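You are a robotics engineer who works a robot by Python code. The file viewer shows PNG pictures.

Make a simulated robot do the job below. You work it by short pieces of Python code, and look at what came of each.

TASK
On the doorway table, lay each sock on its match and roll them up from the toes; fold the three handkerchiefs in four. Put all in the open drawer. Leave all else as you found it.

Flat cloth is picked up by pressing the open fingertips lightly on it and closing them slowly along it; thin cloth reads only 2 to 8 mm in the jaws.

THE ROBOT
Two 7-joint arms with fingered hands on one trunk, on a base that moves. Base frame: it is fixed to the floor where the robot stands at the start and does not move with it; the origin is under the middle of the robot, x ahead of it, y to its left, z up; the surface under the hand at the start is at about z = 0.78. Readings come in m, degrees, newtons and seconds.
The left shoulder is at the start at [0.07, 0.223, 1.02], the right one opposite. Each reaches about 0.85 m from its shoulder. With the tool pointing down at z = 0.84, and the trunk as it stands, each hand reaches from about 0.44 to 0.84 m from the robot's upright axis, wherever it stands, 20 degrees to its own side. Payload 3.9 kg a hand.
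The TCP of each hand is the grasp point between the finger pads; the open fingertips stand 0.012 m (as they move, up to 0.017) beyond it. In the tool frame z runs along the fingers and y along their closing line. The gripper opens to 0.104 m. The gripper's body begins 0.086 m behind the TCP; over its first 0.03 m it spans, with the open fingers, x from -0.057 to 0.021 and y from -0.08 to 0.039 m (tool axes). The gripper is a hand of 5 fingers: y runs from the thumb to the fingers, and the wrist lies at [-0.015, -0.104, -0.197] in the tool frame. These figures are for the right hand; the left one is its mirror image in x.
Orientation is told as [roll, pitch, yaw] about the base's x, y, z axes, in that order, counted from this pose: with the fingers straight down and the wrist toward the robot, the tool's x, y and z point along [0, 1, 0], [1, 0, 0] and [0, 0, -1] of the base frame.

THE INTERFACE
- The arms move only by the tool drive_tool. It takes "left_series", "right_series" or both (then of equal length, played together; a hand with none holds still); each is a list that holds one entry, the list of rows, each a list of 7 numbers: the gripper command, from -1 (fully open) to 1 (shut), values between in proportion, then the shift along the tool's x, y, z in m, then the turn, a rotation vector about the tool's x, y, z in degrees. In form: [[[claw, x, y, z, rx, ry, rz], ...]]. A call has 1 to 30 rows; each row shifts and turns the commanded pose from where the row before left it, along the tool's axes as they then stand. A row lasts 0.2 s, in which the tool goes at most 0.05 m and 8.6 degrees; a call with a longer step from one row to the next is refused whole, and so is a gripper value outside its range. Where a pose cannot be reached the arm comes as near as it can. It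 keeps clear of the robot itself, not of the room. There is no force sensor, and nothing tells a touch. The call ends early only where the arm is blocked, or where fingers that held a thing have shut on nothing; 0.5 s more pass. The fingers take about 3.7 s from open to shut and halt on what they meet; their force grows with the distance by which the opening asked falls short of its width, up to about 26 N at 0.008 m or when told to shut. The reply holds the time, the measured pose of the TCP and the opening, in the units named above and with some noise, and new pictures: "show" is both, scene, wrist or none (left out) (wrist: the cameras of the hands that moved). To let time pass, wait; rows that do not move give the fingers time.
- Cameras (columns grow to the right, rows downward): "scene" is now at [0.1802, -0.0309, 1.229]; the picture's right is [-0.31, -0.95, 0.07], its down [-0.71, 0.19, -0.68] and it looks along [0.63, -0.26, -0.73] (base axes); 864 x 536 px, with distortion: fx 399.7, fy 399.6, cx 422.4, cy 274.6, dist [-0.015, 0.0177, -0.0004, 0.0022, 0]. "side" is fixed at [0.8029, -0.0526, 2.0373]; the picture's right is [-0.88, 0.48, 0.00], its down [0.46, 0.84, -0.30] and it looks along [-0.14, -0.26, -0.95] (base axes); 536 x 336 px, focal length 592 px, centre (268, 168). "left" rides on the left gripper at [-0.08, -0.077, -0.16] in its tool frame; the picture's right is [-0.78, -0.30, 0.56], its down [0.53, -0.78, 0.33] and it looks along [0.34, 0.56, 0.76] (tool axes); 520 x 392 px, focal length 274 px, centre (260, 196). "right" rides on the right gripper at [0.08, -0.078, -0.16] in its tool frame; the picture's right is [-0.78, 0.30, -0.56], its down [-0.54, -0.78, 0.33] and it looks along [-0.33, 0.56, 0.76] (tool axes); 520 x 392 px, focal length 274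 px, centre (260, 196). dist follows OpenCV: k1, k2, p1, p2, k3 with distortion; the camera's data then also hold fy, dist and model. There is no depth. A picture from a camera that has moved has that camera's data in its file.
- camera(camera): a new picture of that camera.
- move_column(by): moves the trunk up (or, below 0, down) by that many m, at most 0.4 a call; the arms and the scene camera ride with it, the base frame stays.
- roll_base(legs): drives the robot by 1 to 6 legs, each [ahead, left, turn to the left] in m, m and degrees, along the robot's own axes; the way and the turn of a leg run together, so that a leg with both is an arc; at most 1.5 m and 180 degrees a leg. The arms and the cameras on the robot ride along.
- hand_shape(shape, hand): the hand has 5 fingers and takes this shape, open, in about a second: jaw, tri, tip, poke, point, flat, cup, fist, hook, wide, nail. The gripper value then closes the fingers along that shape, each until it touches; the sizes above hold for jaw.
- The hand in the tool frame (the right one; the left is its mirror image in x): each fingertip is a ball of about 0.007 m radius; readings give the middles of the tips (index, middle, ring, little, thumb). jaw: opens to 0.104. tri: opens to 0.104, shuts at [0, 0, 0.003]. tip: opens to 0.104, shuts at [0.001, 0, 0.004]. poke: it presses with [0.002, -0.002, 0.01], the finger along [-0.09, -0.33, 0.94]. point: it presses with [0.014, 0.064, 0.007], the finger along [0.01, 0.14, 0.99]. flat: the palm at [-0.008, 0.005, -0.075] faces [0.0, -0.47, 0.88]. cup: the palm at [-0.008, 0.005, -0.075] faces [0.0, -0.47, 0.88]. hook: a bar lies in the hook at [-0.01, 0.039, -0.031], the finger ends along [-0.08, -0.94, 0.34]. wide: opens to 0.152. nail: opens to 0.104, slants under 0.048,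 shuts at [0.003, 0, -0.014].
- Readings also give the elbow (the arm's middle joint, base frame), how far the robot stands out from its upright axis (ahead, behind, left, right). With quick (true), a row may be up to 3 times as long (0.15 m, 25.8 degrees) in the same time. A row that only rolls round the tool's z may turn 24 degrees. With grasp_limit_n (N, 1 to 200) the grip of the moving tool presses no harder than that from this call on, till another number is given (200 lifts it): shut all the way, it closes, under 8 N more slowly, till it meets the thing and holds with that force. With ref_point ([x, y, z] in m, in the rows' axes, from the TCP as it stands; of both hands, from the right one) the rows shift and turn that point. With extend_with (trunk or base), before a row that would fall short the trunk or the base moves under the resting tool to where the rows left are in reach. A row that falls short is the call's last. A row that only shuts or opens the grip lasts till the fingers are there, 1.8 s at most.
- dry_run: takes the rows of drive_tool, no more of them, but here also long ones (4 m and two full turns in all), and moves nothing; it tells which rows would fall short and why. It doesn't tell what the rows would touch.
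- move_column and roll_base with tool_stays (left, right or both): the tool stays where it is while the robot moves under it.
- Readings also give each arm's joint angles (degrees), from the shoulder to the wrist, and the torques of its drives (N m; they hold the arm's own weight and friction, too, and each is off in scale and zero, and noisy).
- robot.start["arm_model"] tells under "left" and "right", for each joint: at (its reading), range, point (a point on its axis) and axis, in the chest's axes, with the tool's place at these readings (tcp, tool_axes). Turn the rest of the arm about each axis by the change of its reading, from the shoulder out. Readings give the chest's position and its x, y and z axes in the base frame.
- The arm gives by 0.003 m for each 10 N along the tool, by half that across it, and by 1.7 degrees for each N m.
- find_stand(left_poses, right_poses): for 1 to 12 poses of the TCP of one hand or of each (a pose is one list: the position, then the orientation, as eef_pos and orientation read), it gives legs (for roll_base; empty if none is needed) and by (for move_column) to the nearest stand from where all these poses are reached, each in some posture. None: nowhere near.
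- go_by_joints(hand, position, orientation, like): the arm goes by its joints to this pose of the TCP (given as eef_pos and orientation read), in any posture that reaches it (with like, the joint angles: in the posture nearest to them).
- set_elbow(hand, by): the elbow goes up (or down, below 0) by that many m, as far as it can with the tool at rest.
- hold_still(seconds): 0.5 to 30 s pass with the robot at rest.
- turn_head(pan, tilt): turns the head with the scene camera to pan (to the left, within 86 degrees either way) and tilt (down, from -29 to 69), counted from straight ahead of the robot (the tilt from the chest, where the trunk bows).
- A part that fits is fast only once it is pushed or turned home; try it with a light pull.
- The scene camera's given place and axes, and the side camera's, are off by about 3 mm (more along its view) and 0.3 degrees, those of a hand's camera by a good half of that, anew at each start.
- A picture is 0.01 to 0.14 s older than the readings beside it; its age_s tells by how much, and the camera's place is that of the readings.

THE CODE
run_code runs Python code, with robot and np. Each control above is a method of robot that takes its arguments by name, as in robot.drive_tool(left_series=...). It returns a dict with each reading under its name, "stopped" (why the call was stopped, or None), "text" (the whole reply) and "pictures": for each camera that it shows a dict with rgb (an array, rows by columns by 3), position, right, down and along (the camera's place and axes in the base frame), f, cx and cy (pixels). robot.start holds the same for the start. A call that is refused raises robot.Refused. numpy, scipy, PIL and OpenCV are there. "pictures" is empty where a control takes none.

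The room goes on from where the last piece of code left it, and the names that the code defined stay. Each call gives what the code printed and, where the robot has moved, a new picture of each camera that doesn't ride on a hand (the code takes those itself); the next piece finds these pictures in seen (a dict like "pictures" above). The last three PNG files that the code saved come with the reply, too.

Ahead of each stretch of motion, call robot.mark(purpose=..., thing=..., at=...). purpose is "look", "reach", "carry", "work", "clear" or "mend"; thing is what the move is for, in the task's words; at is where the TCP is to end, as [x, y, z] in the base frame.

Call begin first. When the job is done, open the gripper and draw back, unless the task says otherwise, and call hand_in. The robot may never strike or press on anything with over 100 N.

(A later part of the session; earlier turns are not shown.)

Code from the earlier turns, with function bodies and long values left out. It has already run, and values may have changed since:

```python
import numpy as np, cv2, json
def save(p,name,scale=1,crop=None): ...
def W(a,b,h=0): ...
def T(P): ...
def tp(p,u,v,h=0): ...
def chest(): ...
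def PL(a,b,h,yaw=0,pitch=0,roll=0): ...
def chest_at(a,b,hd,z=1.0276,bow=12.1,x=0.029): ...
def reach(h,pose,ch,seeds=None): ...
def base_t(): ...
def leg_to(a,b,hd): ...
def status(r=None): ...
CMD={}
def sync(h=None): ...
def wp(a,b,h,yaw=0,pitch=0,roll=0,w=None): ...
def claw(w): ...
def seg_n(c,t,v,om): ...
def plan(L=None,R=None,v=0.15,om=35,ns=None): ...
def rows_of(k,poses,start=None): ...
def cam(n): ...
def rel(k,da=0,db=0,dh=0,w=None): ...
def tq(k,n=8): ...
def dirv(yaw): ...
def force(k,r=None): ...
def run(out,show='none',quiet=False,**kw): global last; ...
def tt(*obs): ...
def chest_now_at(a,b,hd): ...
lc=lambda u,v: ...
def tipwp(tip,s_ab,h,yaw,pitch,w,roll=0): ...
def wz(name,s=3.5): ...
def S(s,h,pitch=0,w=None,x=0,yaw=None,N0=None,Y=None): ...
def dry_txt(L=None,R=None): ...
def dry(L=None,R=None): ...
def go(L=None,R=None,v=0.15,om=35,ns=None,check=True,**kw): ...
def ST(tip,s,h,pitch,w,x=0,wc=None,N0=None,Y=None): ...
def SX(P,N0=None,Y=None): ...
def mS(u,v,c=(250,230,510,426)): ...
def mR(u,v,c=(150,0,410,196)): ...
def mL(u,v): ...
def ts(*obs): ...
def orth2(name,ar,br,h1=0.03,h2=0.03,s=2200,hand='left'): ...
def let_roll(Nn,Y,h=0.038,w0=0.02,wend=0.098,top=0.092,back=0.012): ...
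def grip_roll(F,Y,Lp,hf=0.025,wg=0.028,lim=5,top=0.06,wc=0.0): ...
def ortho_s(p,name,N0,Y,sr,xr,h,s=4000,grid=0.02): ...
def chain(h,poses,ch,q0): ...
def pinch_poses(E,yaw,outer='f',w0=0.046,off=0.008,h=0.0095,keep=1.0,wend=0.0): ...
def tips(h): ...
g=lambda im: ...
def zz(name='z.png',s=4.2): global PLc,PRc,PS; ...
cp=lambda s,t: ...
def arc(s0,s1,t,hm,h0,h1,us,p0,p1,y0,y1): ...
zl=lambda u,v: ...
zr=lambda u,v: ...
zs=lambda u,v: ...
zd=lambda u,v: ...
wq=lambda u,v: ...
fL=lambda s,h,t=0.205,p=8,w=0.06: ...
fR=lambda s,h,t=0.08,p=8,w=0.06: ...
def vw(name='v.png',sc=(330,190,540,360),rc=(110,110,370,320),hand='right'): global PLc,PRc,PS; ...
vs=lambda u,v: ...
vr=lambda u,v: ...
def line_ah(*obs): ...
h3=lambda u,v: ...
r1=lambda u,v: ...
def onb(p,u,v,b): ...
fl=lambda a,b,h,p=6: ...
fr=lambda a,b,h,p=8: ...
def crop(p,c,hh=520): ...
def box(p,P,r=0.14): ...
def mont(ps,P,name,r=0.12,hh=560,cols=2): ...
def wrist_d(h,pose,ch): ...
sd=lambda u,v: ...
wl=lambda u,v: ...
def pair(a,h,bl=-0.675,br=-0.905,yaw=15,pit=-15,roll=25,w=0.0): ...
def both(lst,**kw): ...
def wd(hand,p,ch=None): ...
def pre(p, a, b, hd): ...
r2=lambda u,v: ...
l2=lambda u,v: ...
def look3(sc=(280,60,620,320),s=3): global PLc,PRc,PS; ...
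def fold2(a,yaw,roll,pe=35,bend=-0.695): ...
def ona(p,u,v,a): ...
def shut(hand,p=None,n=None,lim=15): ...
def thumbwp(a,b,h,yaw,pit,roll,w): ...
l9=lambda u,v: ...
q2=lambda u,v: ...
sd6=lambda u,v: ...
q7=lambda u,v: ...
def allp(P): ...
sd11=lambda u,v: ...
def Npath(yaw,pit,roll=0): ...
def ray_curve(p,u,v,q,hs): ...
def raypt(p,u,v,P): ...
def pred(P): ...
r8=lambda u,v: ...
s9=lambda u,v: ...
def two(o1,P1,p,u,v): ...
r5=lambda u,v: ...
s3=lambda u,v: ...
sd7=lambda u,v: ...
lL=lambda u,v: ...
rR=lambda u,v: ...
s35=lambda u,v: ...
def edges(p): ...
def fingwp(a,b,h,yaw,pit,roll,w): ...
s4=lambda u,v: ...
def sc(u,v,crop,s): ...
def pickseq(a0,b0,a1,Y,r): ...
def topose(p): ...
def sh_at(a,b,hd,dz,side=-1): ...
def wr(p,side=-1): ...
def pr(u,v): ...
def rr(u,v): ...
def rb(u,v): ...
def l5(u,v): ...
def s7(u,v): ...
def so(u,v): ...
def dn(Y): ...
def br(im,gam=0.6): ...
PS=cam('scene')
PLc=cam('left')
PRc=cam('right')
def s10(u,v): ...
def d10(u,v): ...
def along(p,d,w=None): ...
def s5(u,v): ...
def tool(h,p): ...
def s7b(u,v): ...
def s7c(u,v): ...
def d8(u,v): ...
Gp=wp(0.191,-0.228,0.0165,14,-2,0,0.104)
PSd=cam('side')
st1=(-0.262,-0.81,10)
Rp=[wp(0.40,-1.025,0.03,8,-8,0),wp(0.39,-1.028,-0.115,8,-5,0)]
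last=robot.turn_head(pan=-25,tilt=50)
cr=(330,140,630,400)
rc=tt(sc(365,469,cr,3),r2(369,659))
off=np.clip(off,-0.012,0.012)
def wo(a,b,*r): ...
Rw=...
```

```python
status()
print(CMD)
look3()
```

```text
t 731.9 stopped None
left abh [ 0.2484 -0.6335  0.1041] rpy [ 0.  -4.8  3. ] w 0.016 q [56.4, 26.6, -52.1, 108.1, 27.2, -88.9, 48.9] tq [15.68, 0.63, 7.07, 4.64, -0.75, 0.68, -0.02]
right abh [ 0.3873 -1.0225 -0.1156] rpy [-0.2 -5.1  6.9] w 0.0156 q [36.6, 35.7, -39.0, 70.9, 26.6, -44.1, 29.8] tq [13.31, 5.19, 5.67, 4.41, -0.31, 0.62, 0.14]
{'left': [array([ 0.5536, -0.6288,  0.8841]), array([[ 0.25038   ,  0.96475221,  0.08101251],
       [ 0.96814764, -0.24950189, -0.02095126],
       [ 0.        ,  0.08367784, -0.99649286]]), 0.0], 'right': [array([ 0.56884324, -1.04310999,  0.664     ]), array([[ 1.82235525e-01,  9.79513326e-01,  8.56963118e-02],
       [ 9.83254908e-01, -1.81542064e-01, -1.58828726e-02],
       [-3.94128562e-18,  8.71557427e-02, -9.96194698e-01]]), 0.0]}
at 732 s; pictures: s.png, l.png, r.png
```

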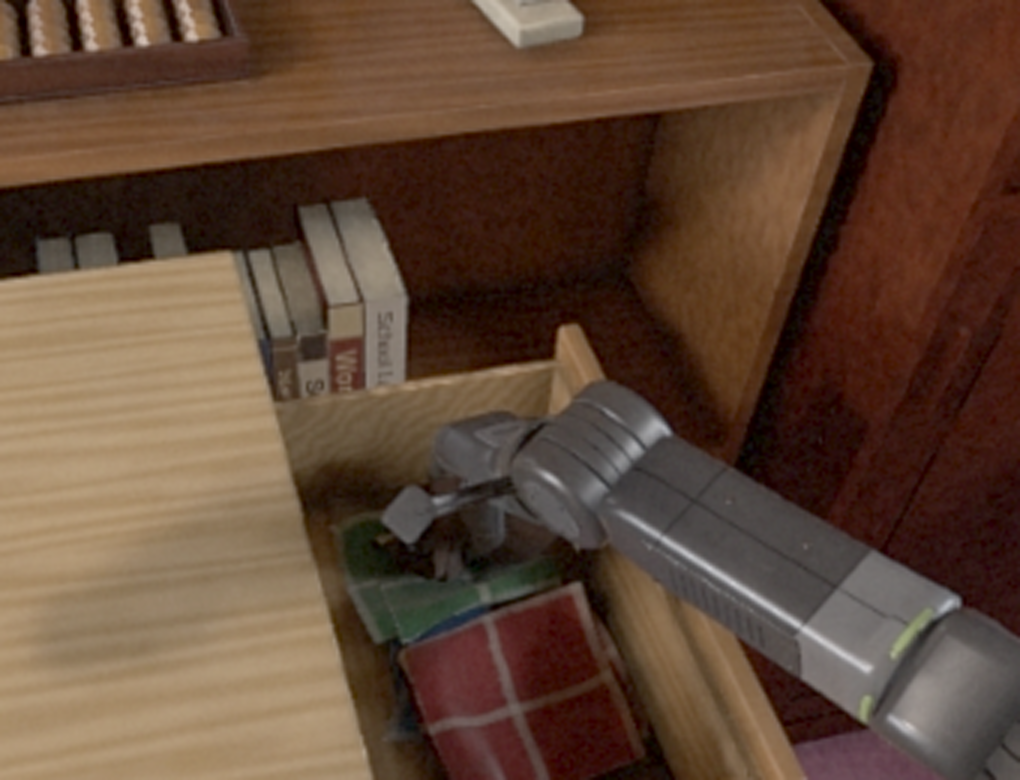

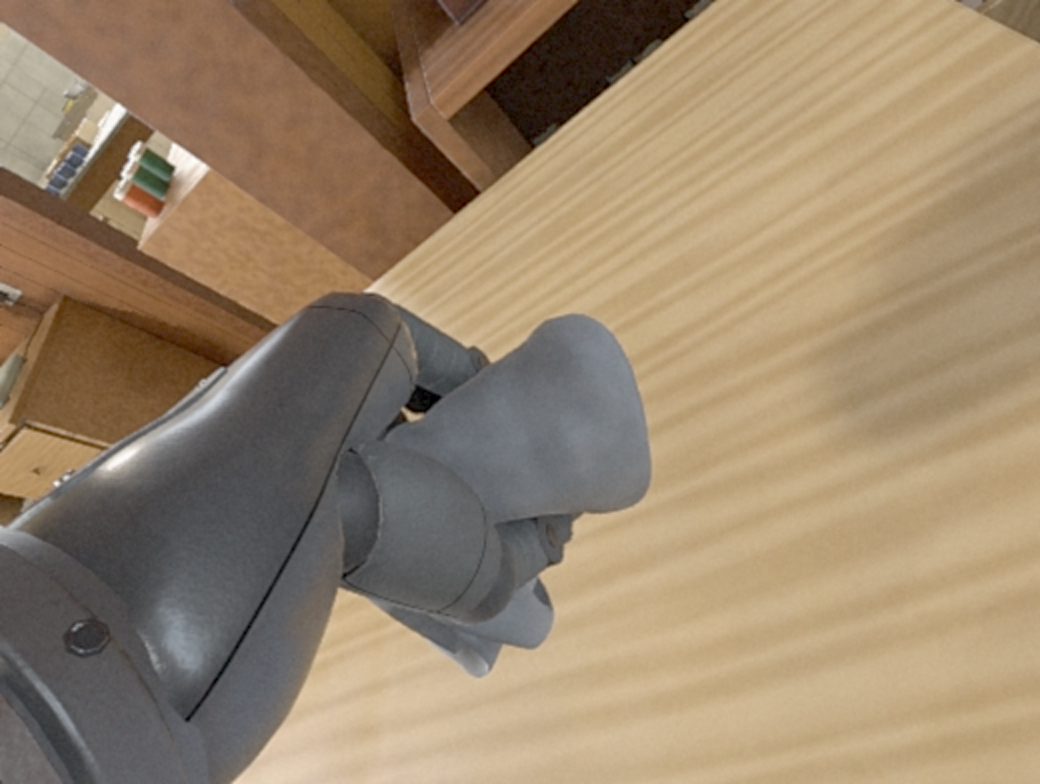

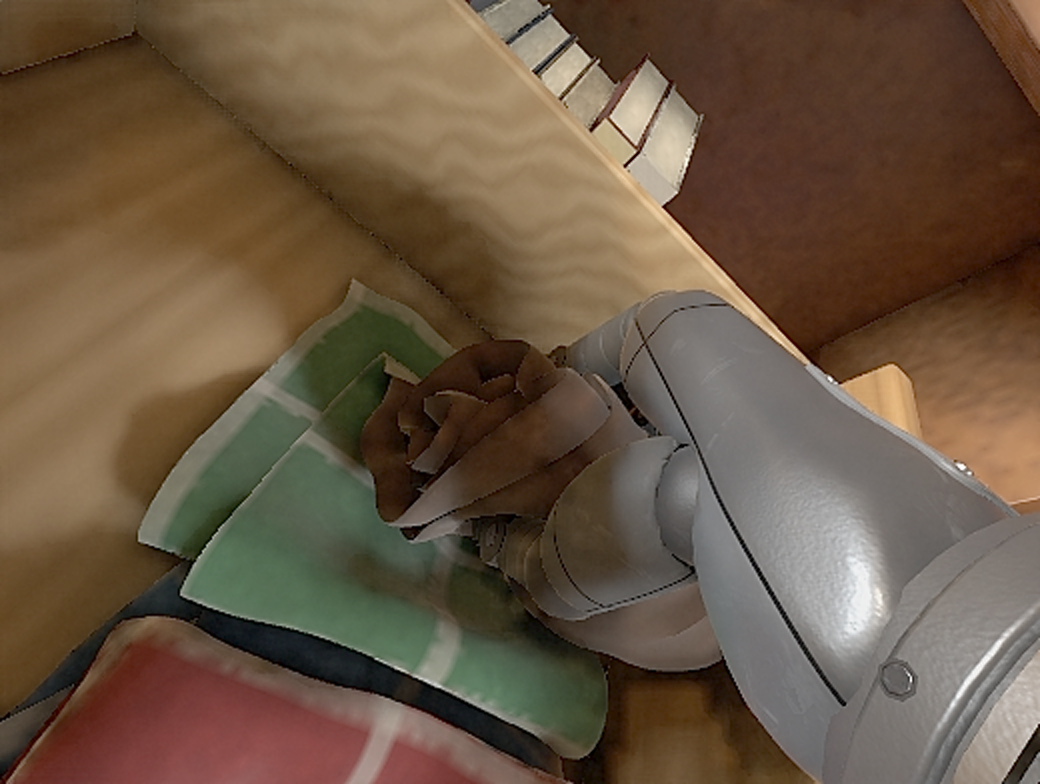

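```python
robot.mark(purpose="clear", thing="brown sock roll", at=list(W(0.387,-1.0225,-0.10)))
CMD['right'][2]=0.016
go(R=[rel('right',0,0,0.0,0.045), wp(0.387,-1.0225,-0.102,7,-5,0,0.085)], ns=[6,8])
status()
look3()
save(br(PRc['rgb'],0.7),'r.png',2)
```

```text
t 736.7 right abh [ 0.3866 -1.0209 -0.1019] err mm [-0.4  1.6  0.1] deg 0.1 w 0.0864 tq [12.91, 5.86, 5.75, 4.45, -0.24, 0.63, 0.08]
t 736.7 stopped None
left abh [ 0.2484 -0.6334  0.1041] rpy [ 0.  -4.8  3. ] w 0.016 q [56.4, 26.6, -52.1, 108.1, 27.2, -88.9, 48.9] tq [15.74, 0.65, 7.07, 4.64, -0.75, 0.68, -0.02]
right abh [ 0.3866 -1.0209 -0.1019] rpy [-0.1 -5.   6.9] w 0.0864 q [36.9, 36.6, -38.6, 73.4, 27.0, -46.4, 30.2] tq [12.91, 5.86, 5.75, 4.45, -0.24, 0.63, 0.08]
at 737 s; pictures: scene, side, s.png, l.png, r.png
```

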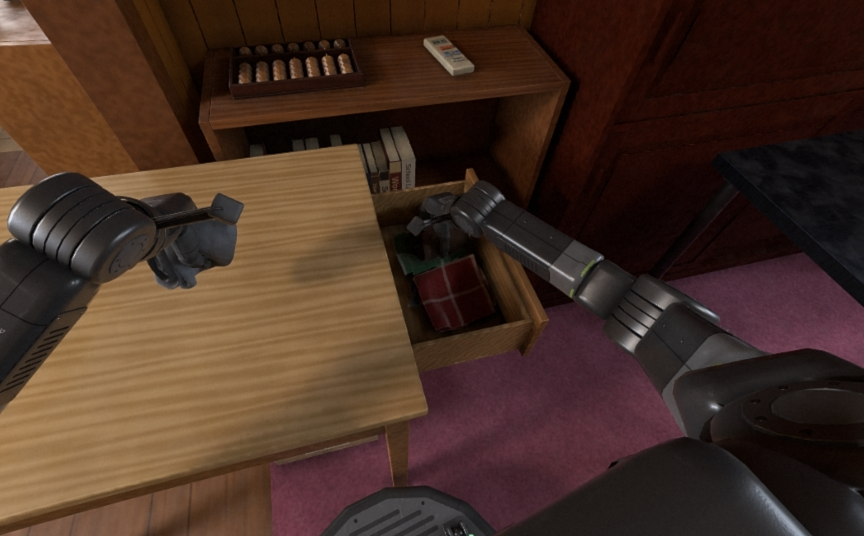

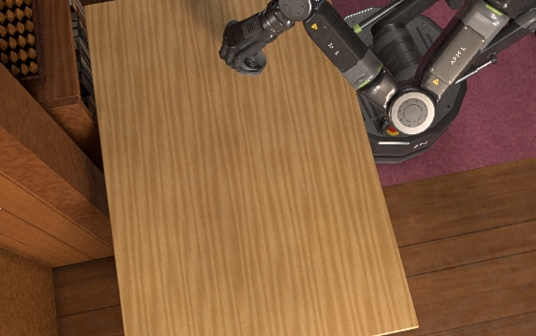

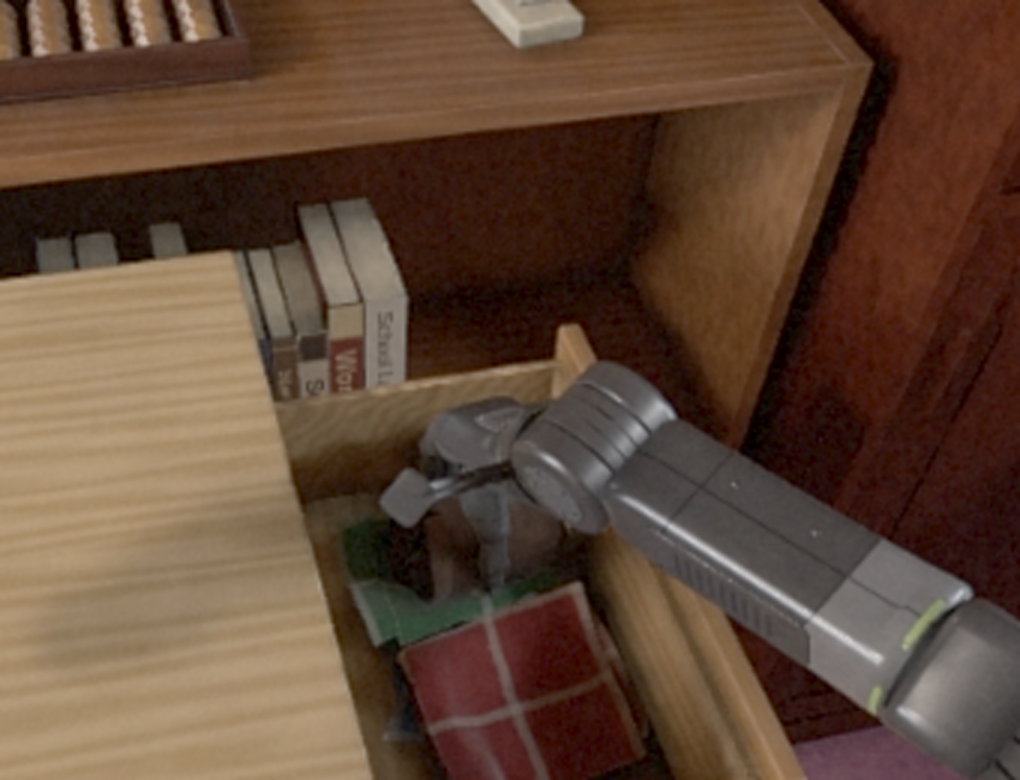

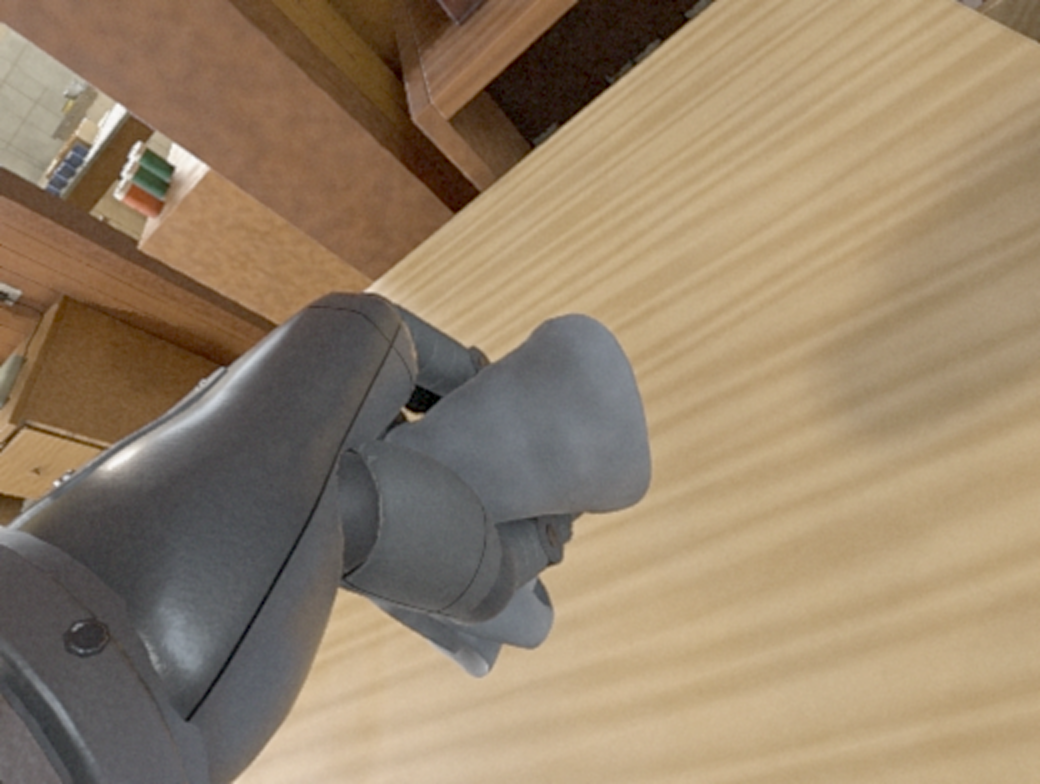

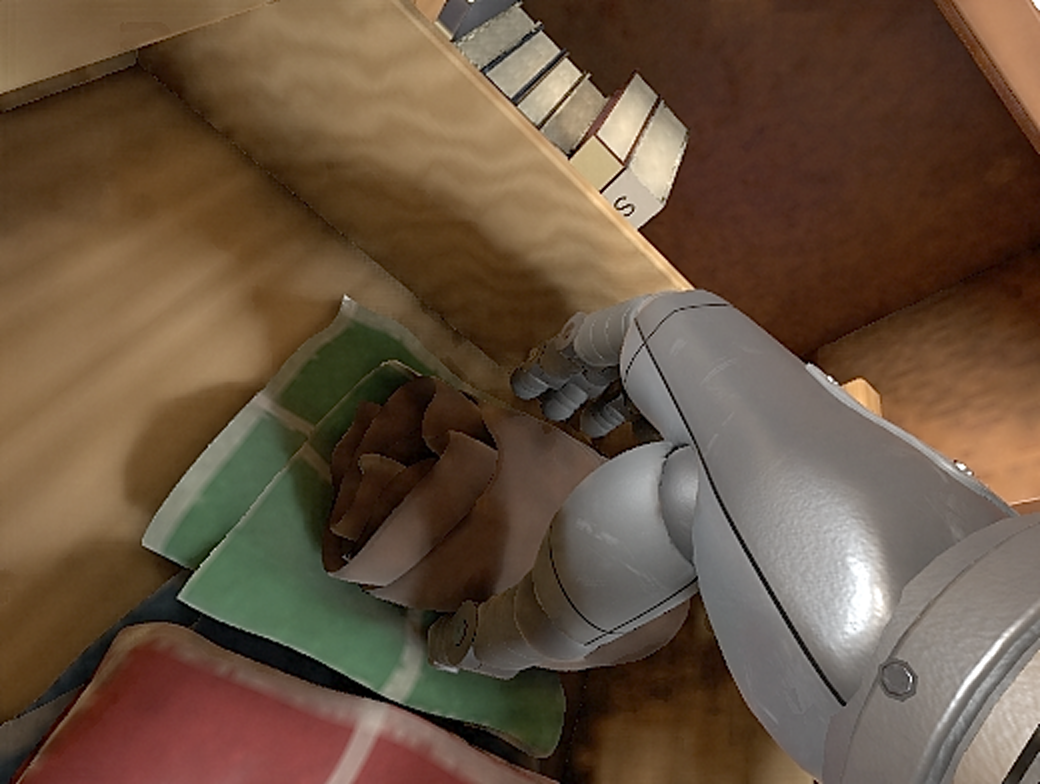

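```python
robot.mark(purpose="clear", thing="brown sock roll", at=list(W(0.31,-1.05,0.10)))
go(R=[wp(0.387,-1.0225,-0.04,7,-5,0,0.09), wp(0.37,-1.028,0.04,5,-3,0,0.10), wp(0.31,-1.05,0.10,3,0,0,0.104)], v=0.15)
status()
look3()
save(br(PRc['rgb'],0.7),'r.png',2)
save(br(PS['rgb'],0.6),'s.png',5,(370,170,560,370))
```

```text
t 739.0 right abh [ 0.3092 -1.0487  0.1004] err mm [-0.8  1.3  0.4] deg 0.1 w 0.098 tq [11.29, 6.11, 6.65, 2.13, -0.35, 0.51, 0.01]
t 739.0 stopped None
left abh [ 0.2485 -0.6335  0.1039] rpy [ 0.  -4.8  3. ] w 0.016 q [56.4, 26.6, -52.1, 107.9, 27.2, -88.7, 48.8] tq [16.34, 0.12, 7.07, 4.46, -0.72, 0.76, -0.08]
right abh [ 0.3092 -1.0487  0.1004] rpy [-0.1  0.   3.1] w 0.098 q [42.1, 53.9, -29.6, 108.1, 42.5, -81.8, 38.6] tq [11.29, 6.11, 6.65, 2.13, -0.35, 0.51, 0.01]
at 739 s; pictures: scene, side, l.png, r.png, s.png
```

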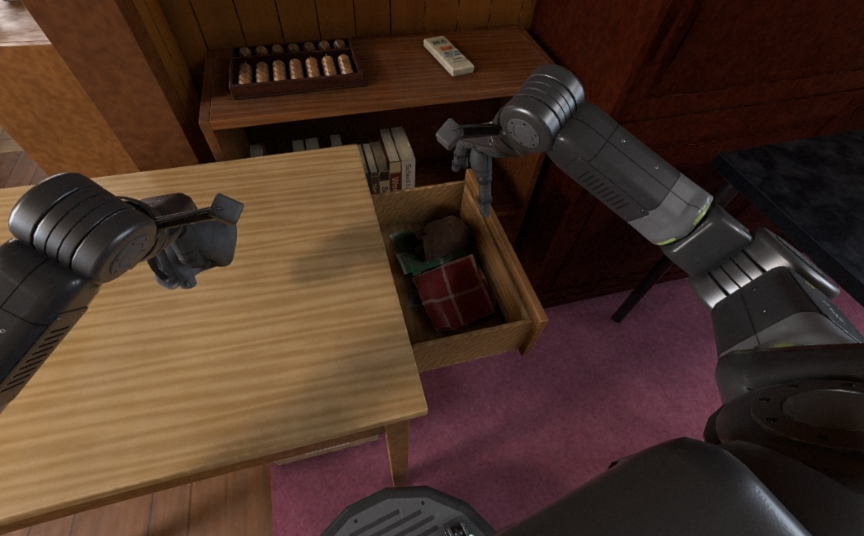

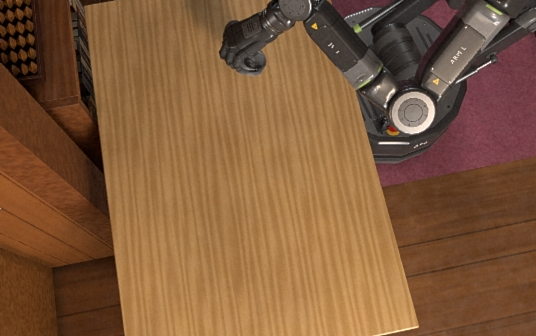

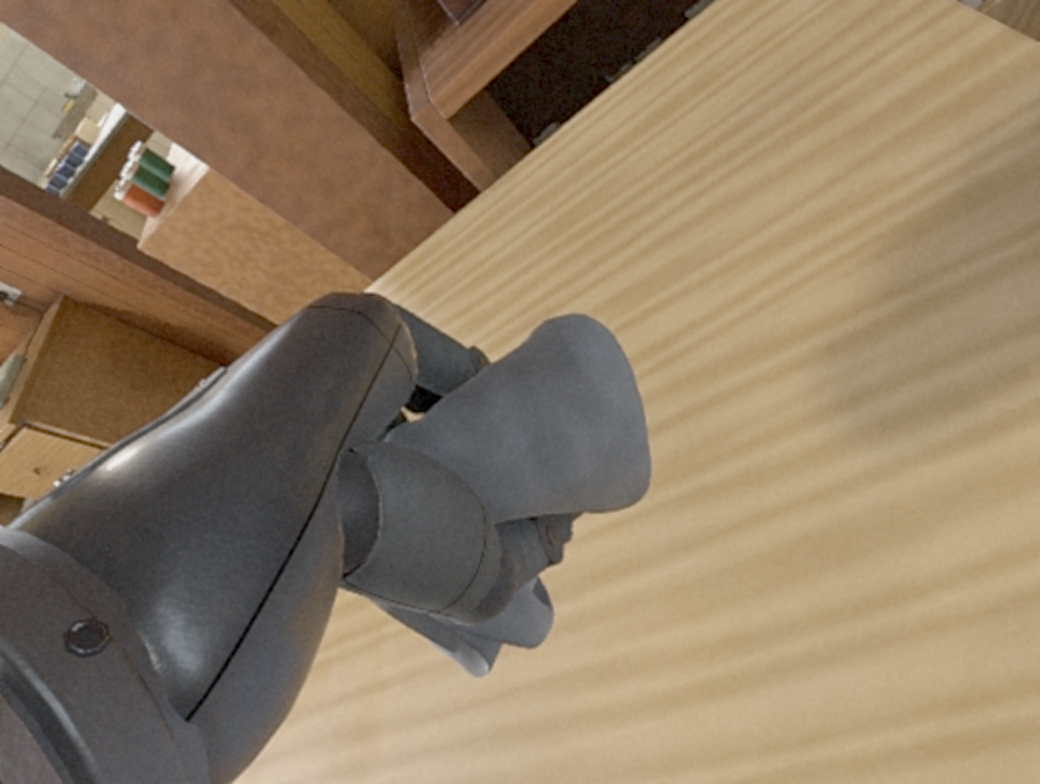

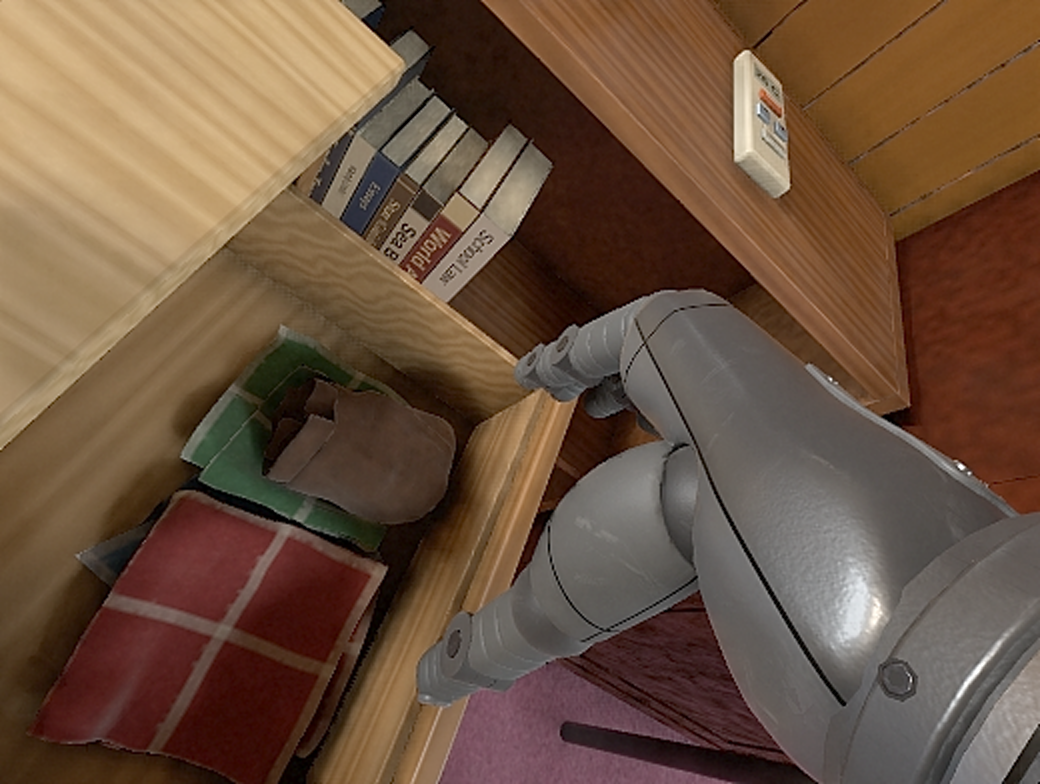

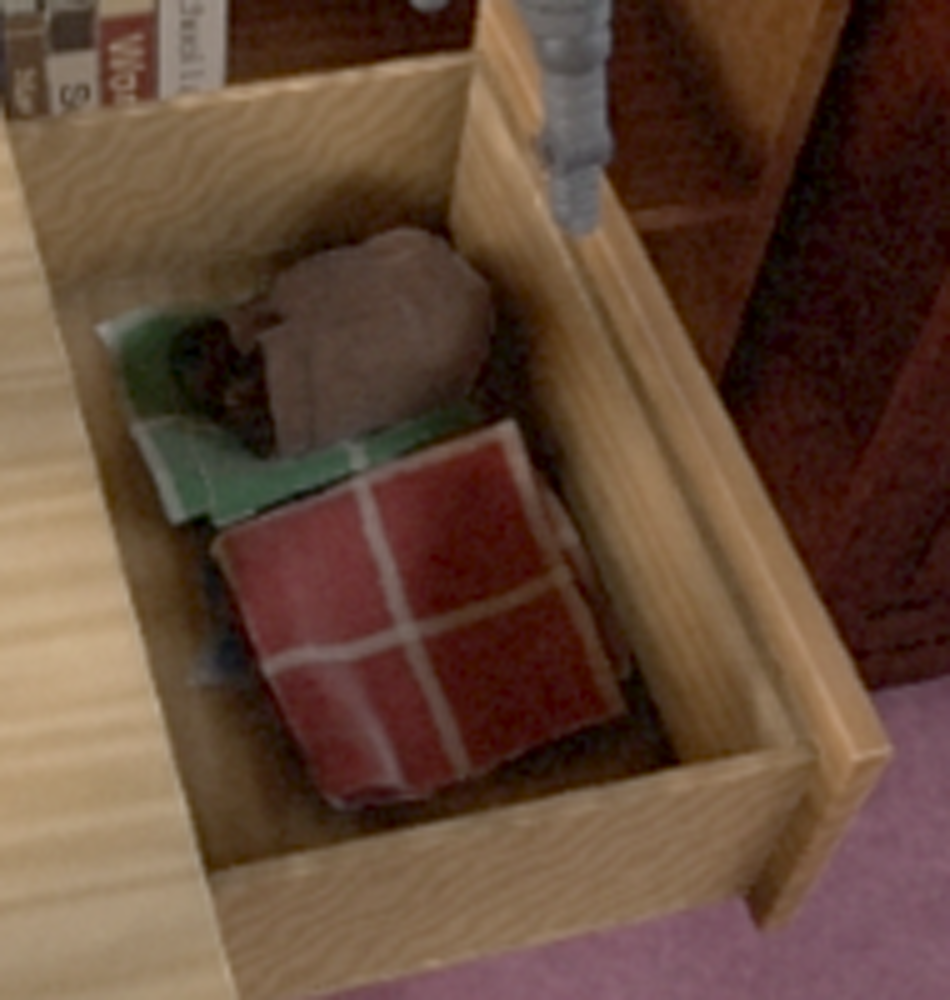

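```python
print(base_t())
for k in ('left','right'):
    print(k, np.round(T(np.array(last[k+'_elbow'])),3) if k+'_elbow' in last else [x for x in last.keys() if 'elb' in x])
print([ (k,last[k]) for k in last if 'out' in k or 'stand' in k])
for st in [(-0.255,-0.96,0),(-0.255,-1.0,0)]:
    P=[pre(wp(0.275,-1.02,0.04,0,-5,0,0.0),*st), pre(wp(0.275,-1.025,-0.06,0,-5,0,0.0),*st), pre(wp(0.25,-1.025,-0.118,0,-5,0,0.0),*st)]
    t=dry_txt(P,None)
    print(st, '\n'.join(l for l in t.split('\n') if 'fingertips' not in l)[:700])
print(leg_to(-0.255,-0.98,0))
```

```text
[-0.25925264 -0.80659023 10.1       ]
left [-0.055 -0.413  0.174]
right [-0.013 -1.255  0.2  ]
[("right joints allow a turn about the tool's z of", [140.0, -190.0]), ('stands out', [0.6, 0.4, 0.43, 0.56])]
(-0.255, -0.96, 0) every row is in reach
(-0.255, -1.0, 0) every row is in reach
[-0.01104256055545074, -0.17333531794967538, -10.1]
at 739 s; pictures: scene, side
```

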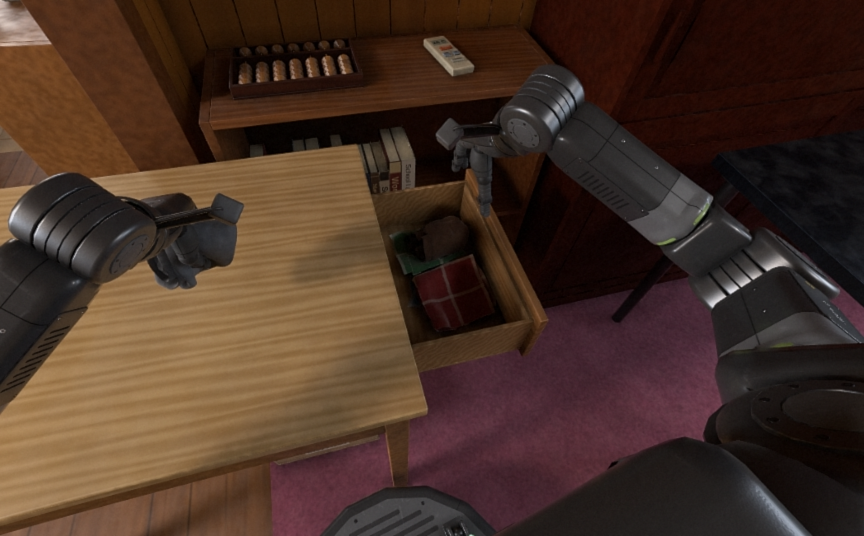

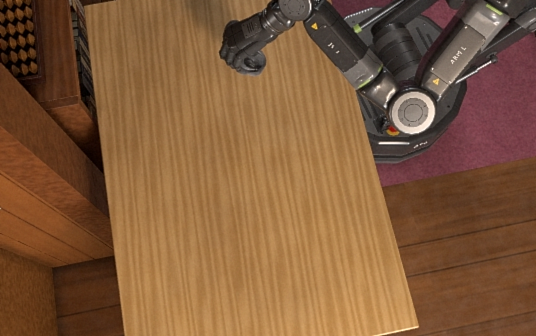

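```python
robot.mark(purpose="carry", thing="grey sock roll", at=list(W(0.252,-1.025,-0.112)))
last=robot.roll_base(legs=[leg_to(-0.255,-0.98,0)]); sync()
print(last['stopped'], base_t(), CMD['left'][2])
status()
look3(sc=(200,80,560,380),s=3)
```

```text
None [-0.25683147 -0.98187488 -0.2       ] 0.0
t 741.0 stopped None
left abh [ 0.2757 -0.8994  0.1044] rpy [ 0.  -4.8 -7.1] w 0.0152 q [56.4, 26.5, -52.1, 108.0, 27.1, -88.8, 48.9] tq [15.96, 0.93, 7.04, 4.57, -0.74, 0.65, -0.05]
right abh [ 0.2628 -1.3184  0.1   ] rpy [ 0.   0.1 -7. ] w 0.098 q [42.2, 53.9, -29.6, 108.1, 42.6, -81.8, 38.5] tq [10.74, 6.49, 6.78, 2.53, -0.45, 0.61, 0.06]
at 741 s; pictures: scene, side, s.png, l.png, r.png
```

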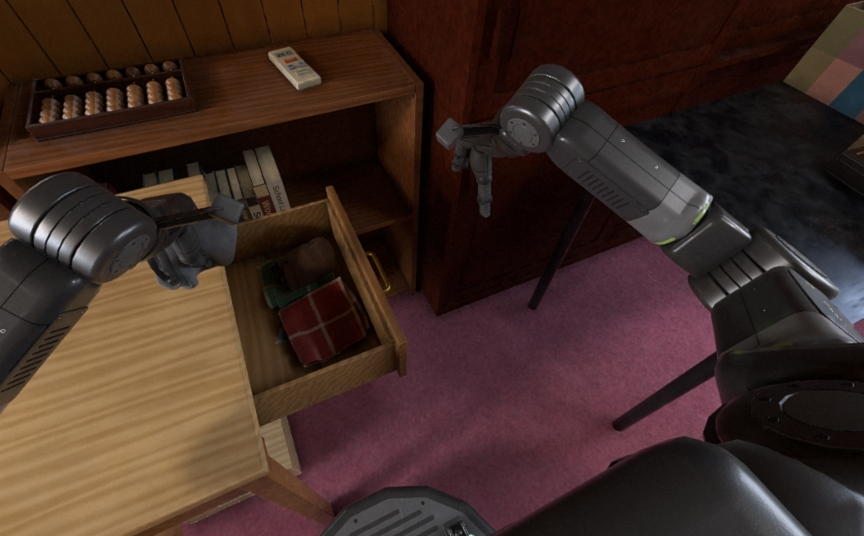

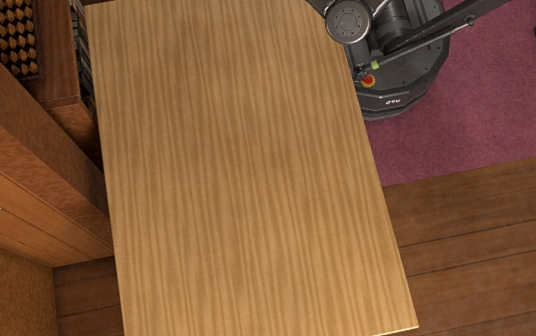

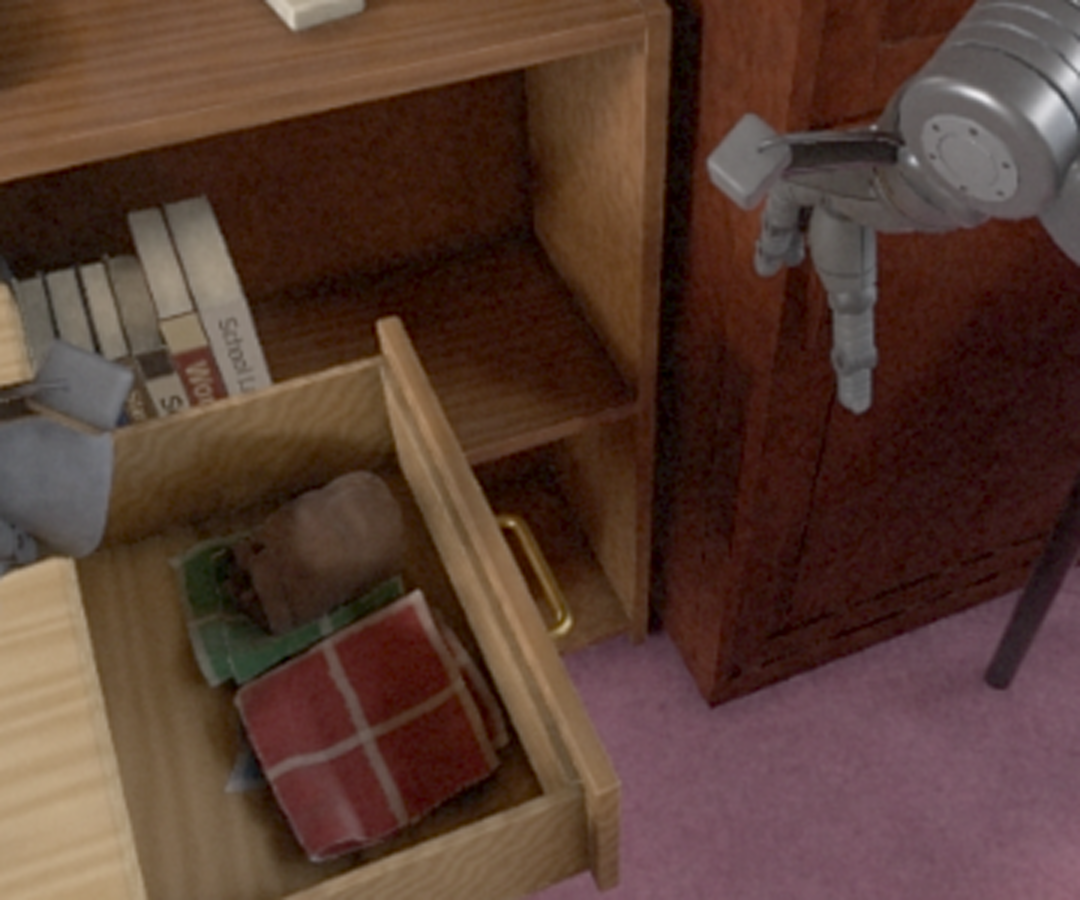

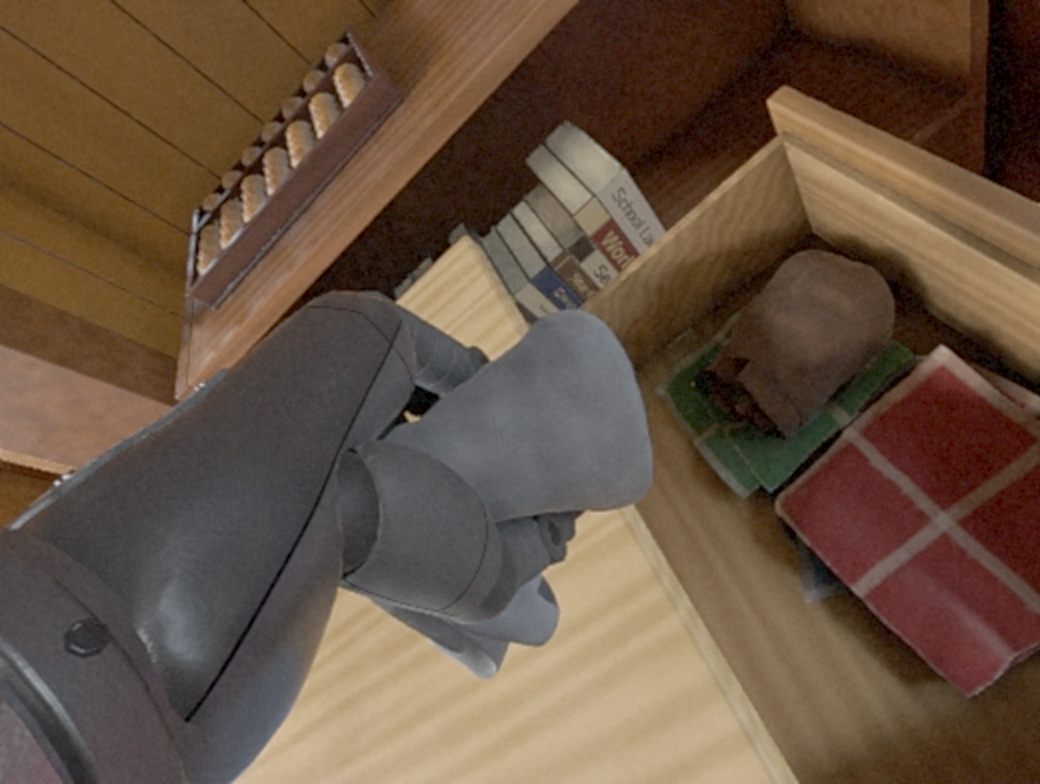

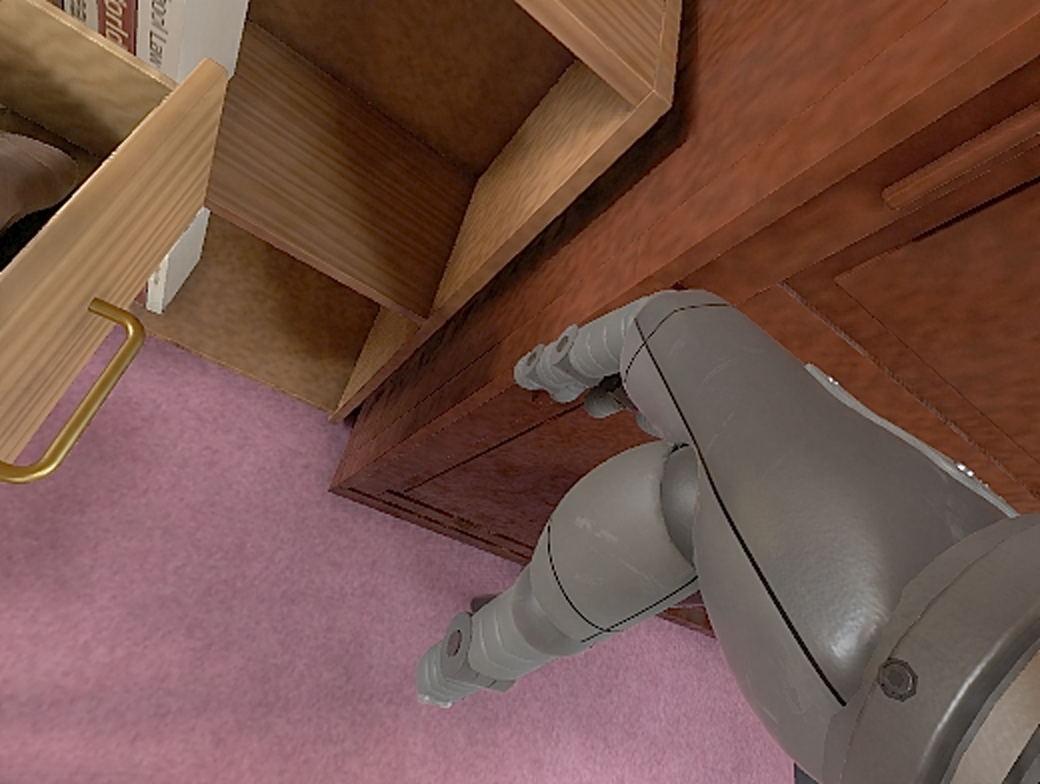

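```python
cr=(200,80,560,380)
tt(sc(366,735,cr,3),l2(945,520))
tt(sc(238,690,cr,3),l2(778,503))
tt(sc(418,591,cr,3),l2(943,346))
tt(sc(313,858,cr,3),l2(970,693))
tt(sc(378,320,cr,3),l2(768,98))
tt(sc(330,643,cr,3),l2(850,432))
tt(sc(270,775,cr,3),l2(858,590))
tt(sc(228,790,cr,3),l2(808,600))
```

```text
[ 0.2454 -1.0195 -0.1245] [1.3 1.3]
[ 0.2966 -0.9554 -0.1047] [1.3 1.3]
[ 0.3114 -1.08   -0.0863] [0.7 0.7]
[ 0.1757 -0.9684 -0.1199] [2.3 2.3]
[ 0.4885 -1.1185 -0.0168] [1.5 1.5]
[ 0.3087 -1.0165 -0.1063] [0. 0.]
[ 0.2365 -0.9587 -0.1153] [1.9 1.9]
[ 0.2489 -0.9309 -0.136 ] [2.3 2.3]
at 741 s; pictures: none, as the robot has not moved
```

```python
robot.mark(purpose="carry", thing="grey sock roll", at=list(W(0.25,-1.02,-0.11)))
go(L=[wp(0.272,-0.985,0.085,-2,-5,0,0.0), wp(0.268,-1.018,0.02,3,-5,0,0.0), wp(0.262,-1.02,-0.075,3,-5,0,0.0)], v=0.13)
status()
look3(sc=(200,150,460,400),s=4)
save(br(PLc['rgb'],0.8),'l.png',2)
```

```text
t 743.8 left abh [ 0.2617 -1.0194 -0.0748] err mm [-0.3  0.6  0.2] deg 0.3 w 0.0148 tq [14.76, -3.48, 5.77, 6.45, -0.9, 0.38, 0.02]
t 743.8 stopped None
left abh [ 0.2617 -1.0194 -0.0748] rpy [ 0.  -5.   2.7] w 0.0148 q [46.1, 6.3, -68.3, 82.0, 1.5, -77.7, 70.1] tq [14.76, -3.48, 5.77, 6.45, -0.9, 0.38, 0.02]
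right abh [ 0.2628 -1.3171  0.1003] rpy [-0.1  0.1 -6.9] w 0.098 q [42.3, 53.8, -29.7, 108.1, 42.5, -81.9, 38.6] tq [10.87, 6.75, 7.06, 2.47, -0.45, 0.62, 0.08]
at 744 s; pictures: scene, side, s.png, r.png, l.png
```

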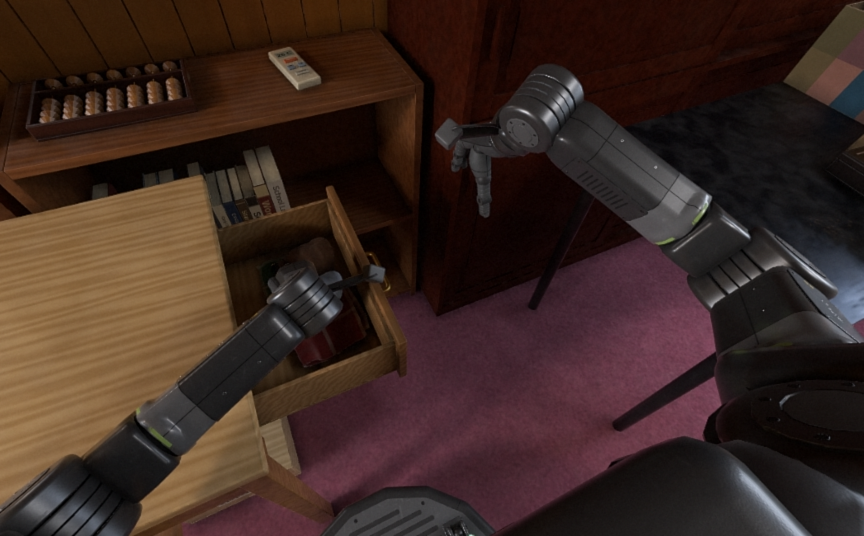

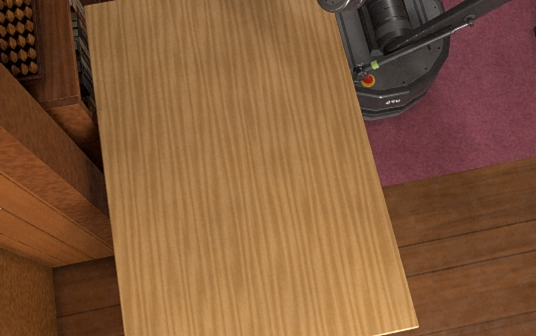

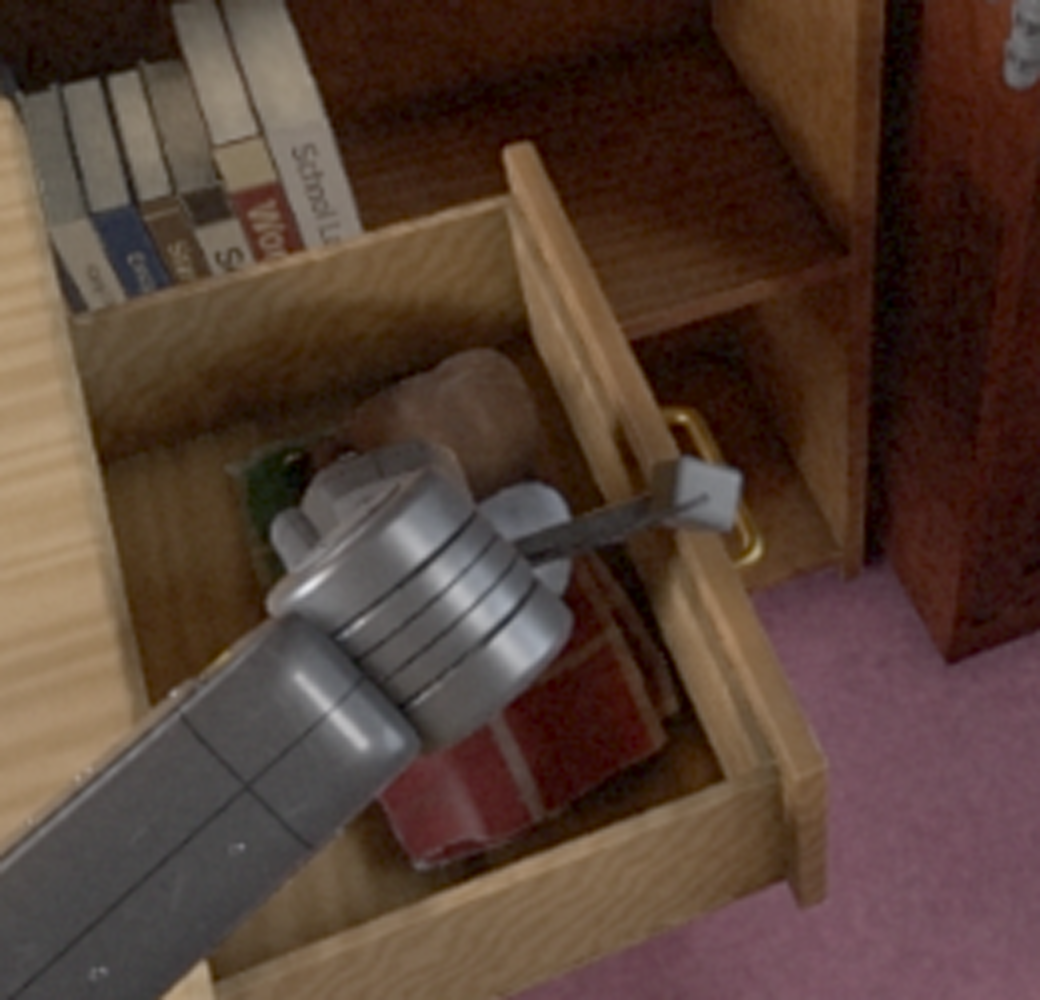

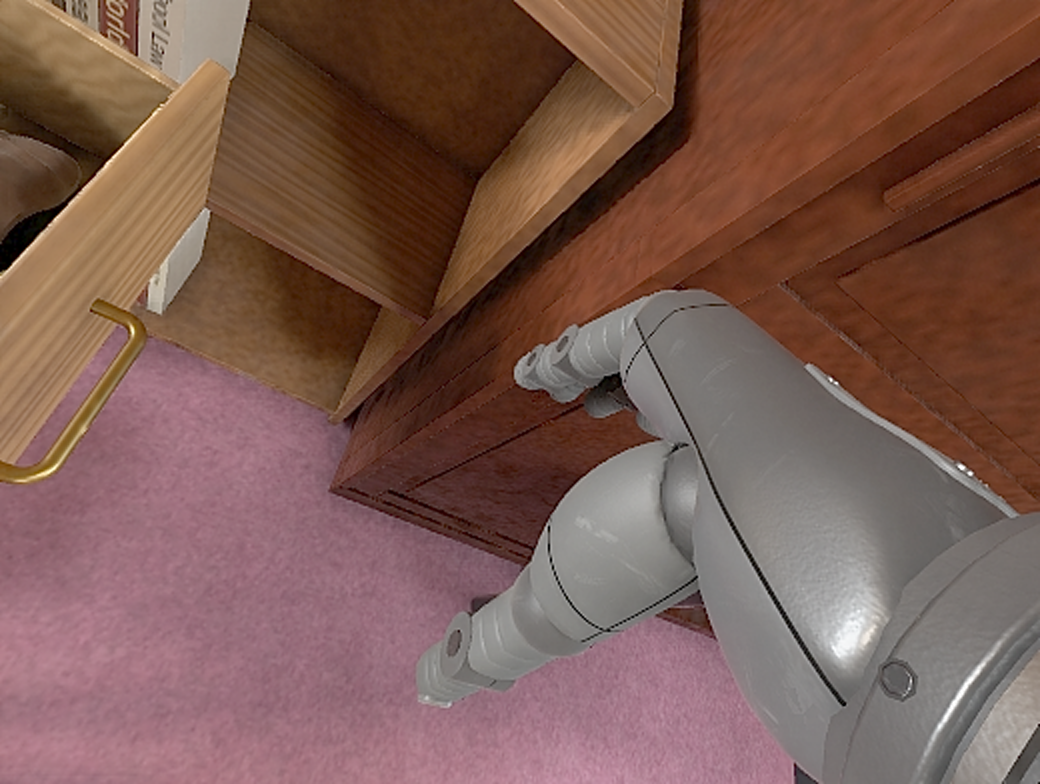

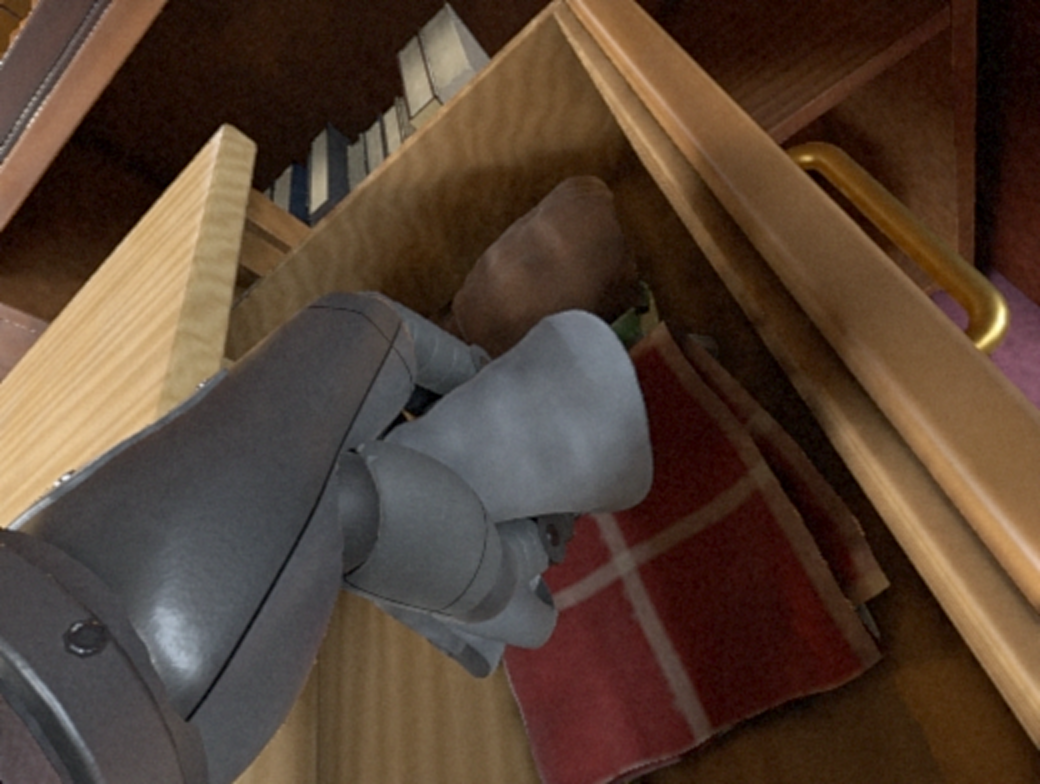

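```python
print(tp(PLc,625/2,562/2,-0.13), tp(PLc,625/2,562/2,-0.14), np.round(T(np.array(last['left_elbow'])),3))
go(L=[wp(0.248,-1.026,-0.112,3,-5,0,0.0)], v=0.05)
status()
look3(sc=(200,150,460,400),s=4)
save(br(PLc['rgb'],0.7),'l.png',2)
```

```text
[ 0.246 -1.023 -0.13 ] [ 0.2494 -1.0191 -0.14  ] [-0.004 -0.742  0.109]
t 745.2 left abh [ 0.2474 -1.0251 -0.1124] err mm [-0.6  0.9 -0.4] deg 0.2 w 0.0148 tq [14.02, -4.26, 5.35, 6.16, -1.0, 0.43, 0.03]
t 745.2 stopped None
left abh [ 0.2474 -1.0251 -0.1124] rpy [ 0.  -5.   2.8] w 0.0148 q [42.7, 5.2, -69.9, 78.5, -2.3, -74.0, 72.8] tq [14.02, -4.26, 5.35, 6.16, -1.0, 0.43, 0.03]
right abh [ 0.2628 -1.3171  0.1003] rpy [-0.1  0.1 -6.9] w 0.098 q [42.3, 53.8, -29.7, 108.1, 42.5, -82.0, 38.6] tq [11.33, 6.23, 6.65, 2.5, -0.48, 0.58, 0.08]
at 745 s; pictures: scene, side, s.png, r.png, l.png
```

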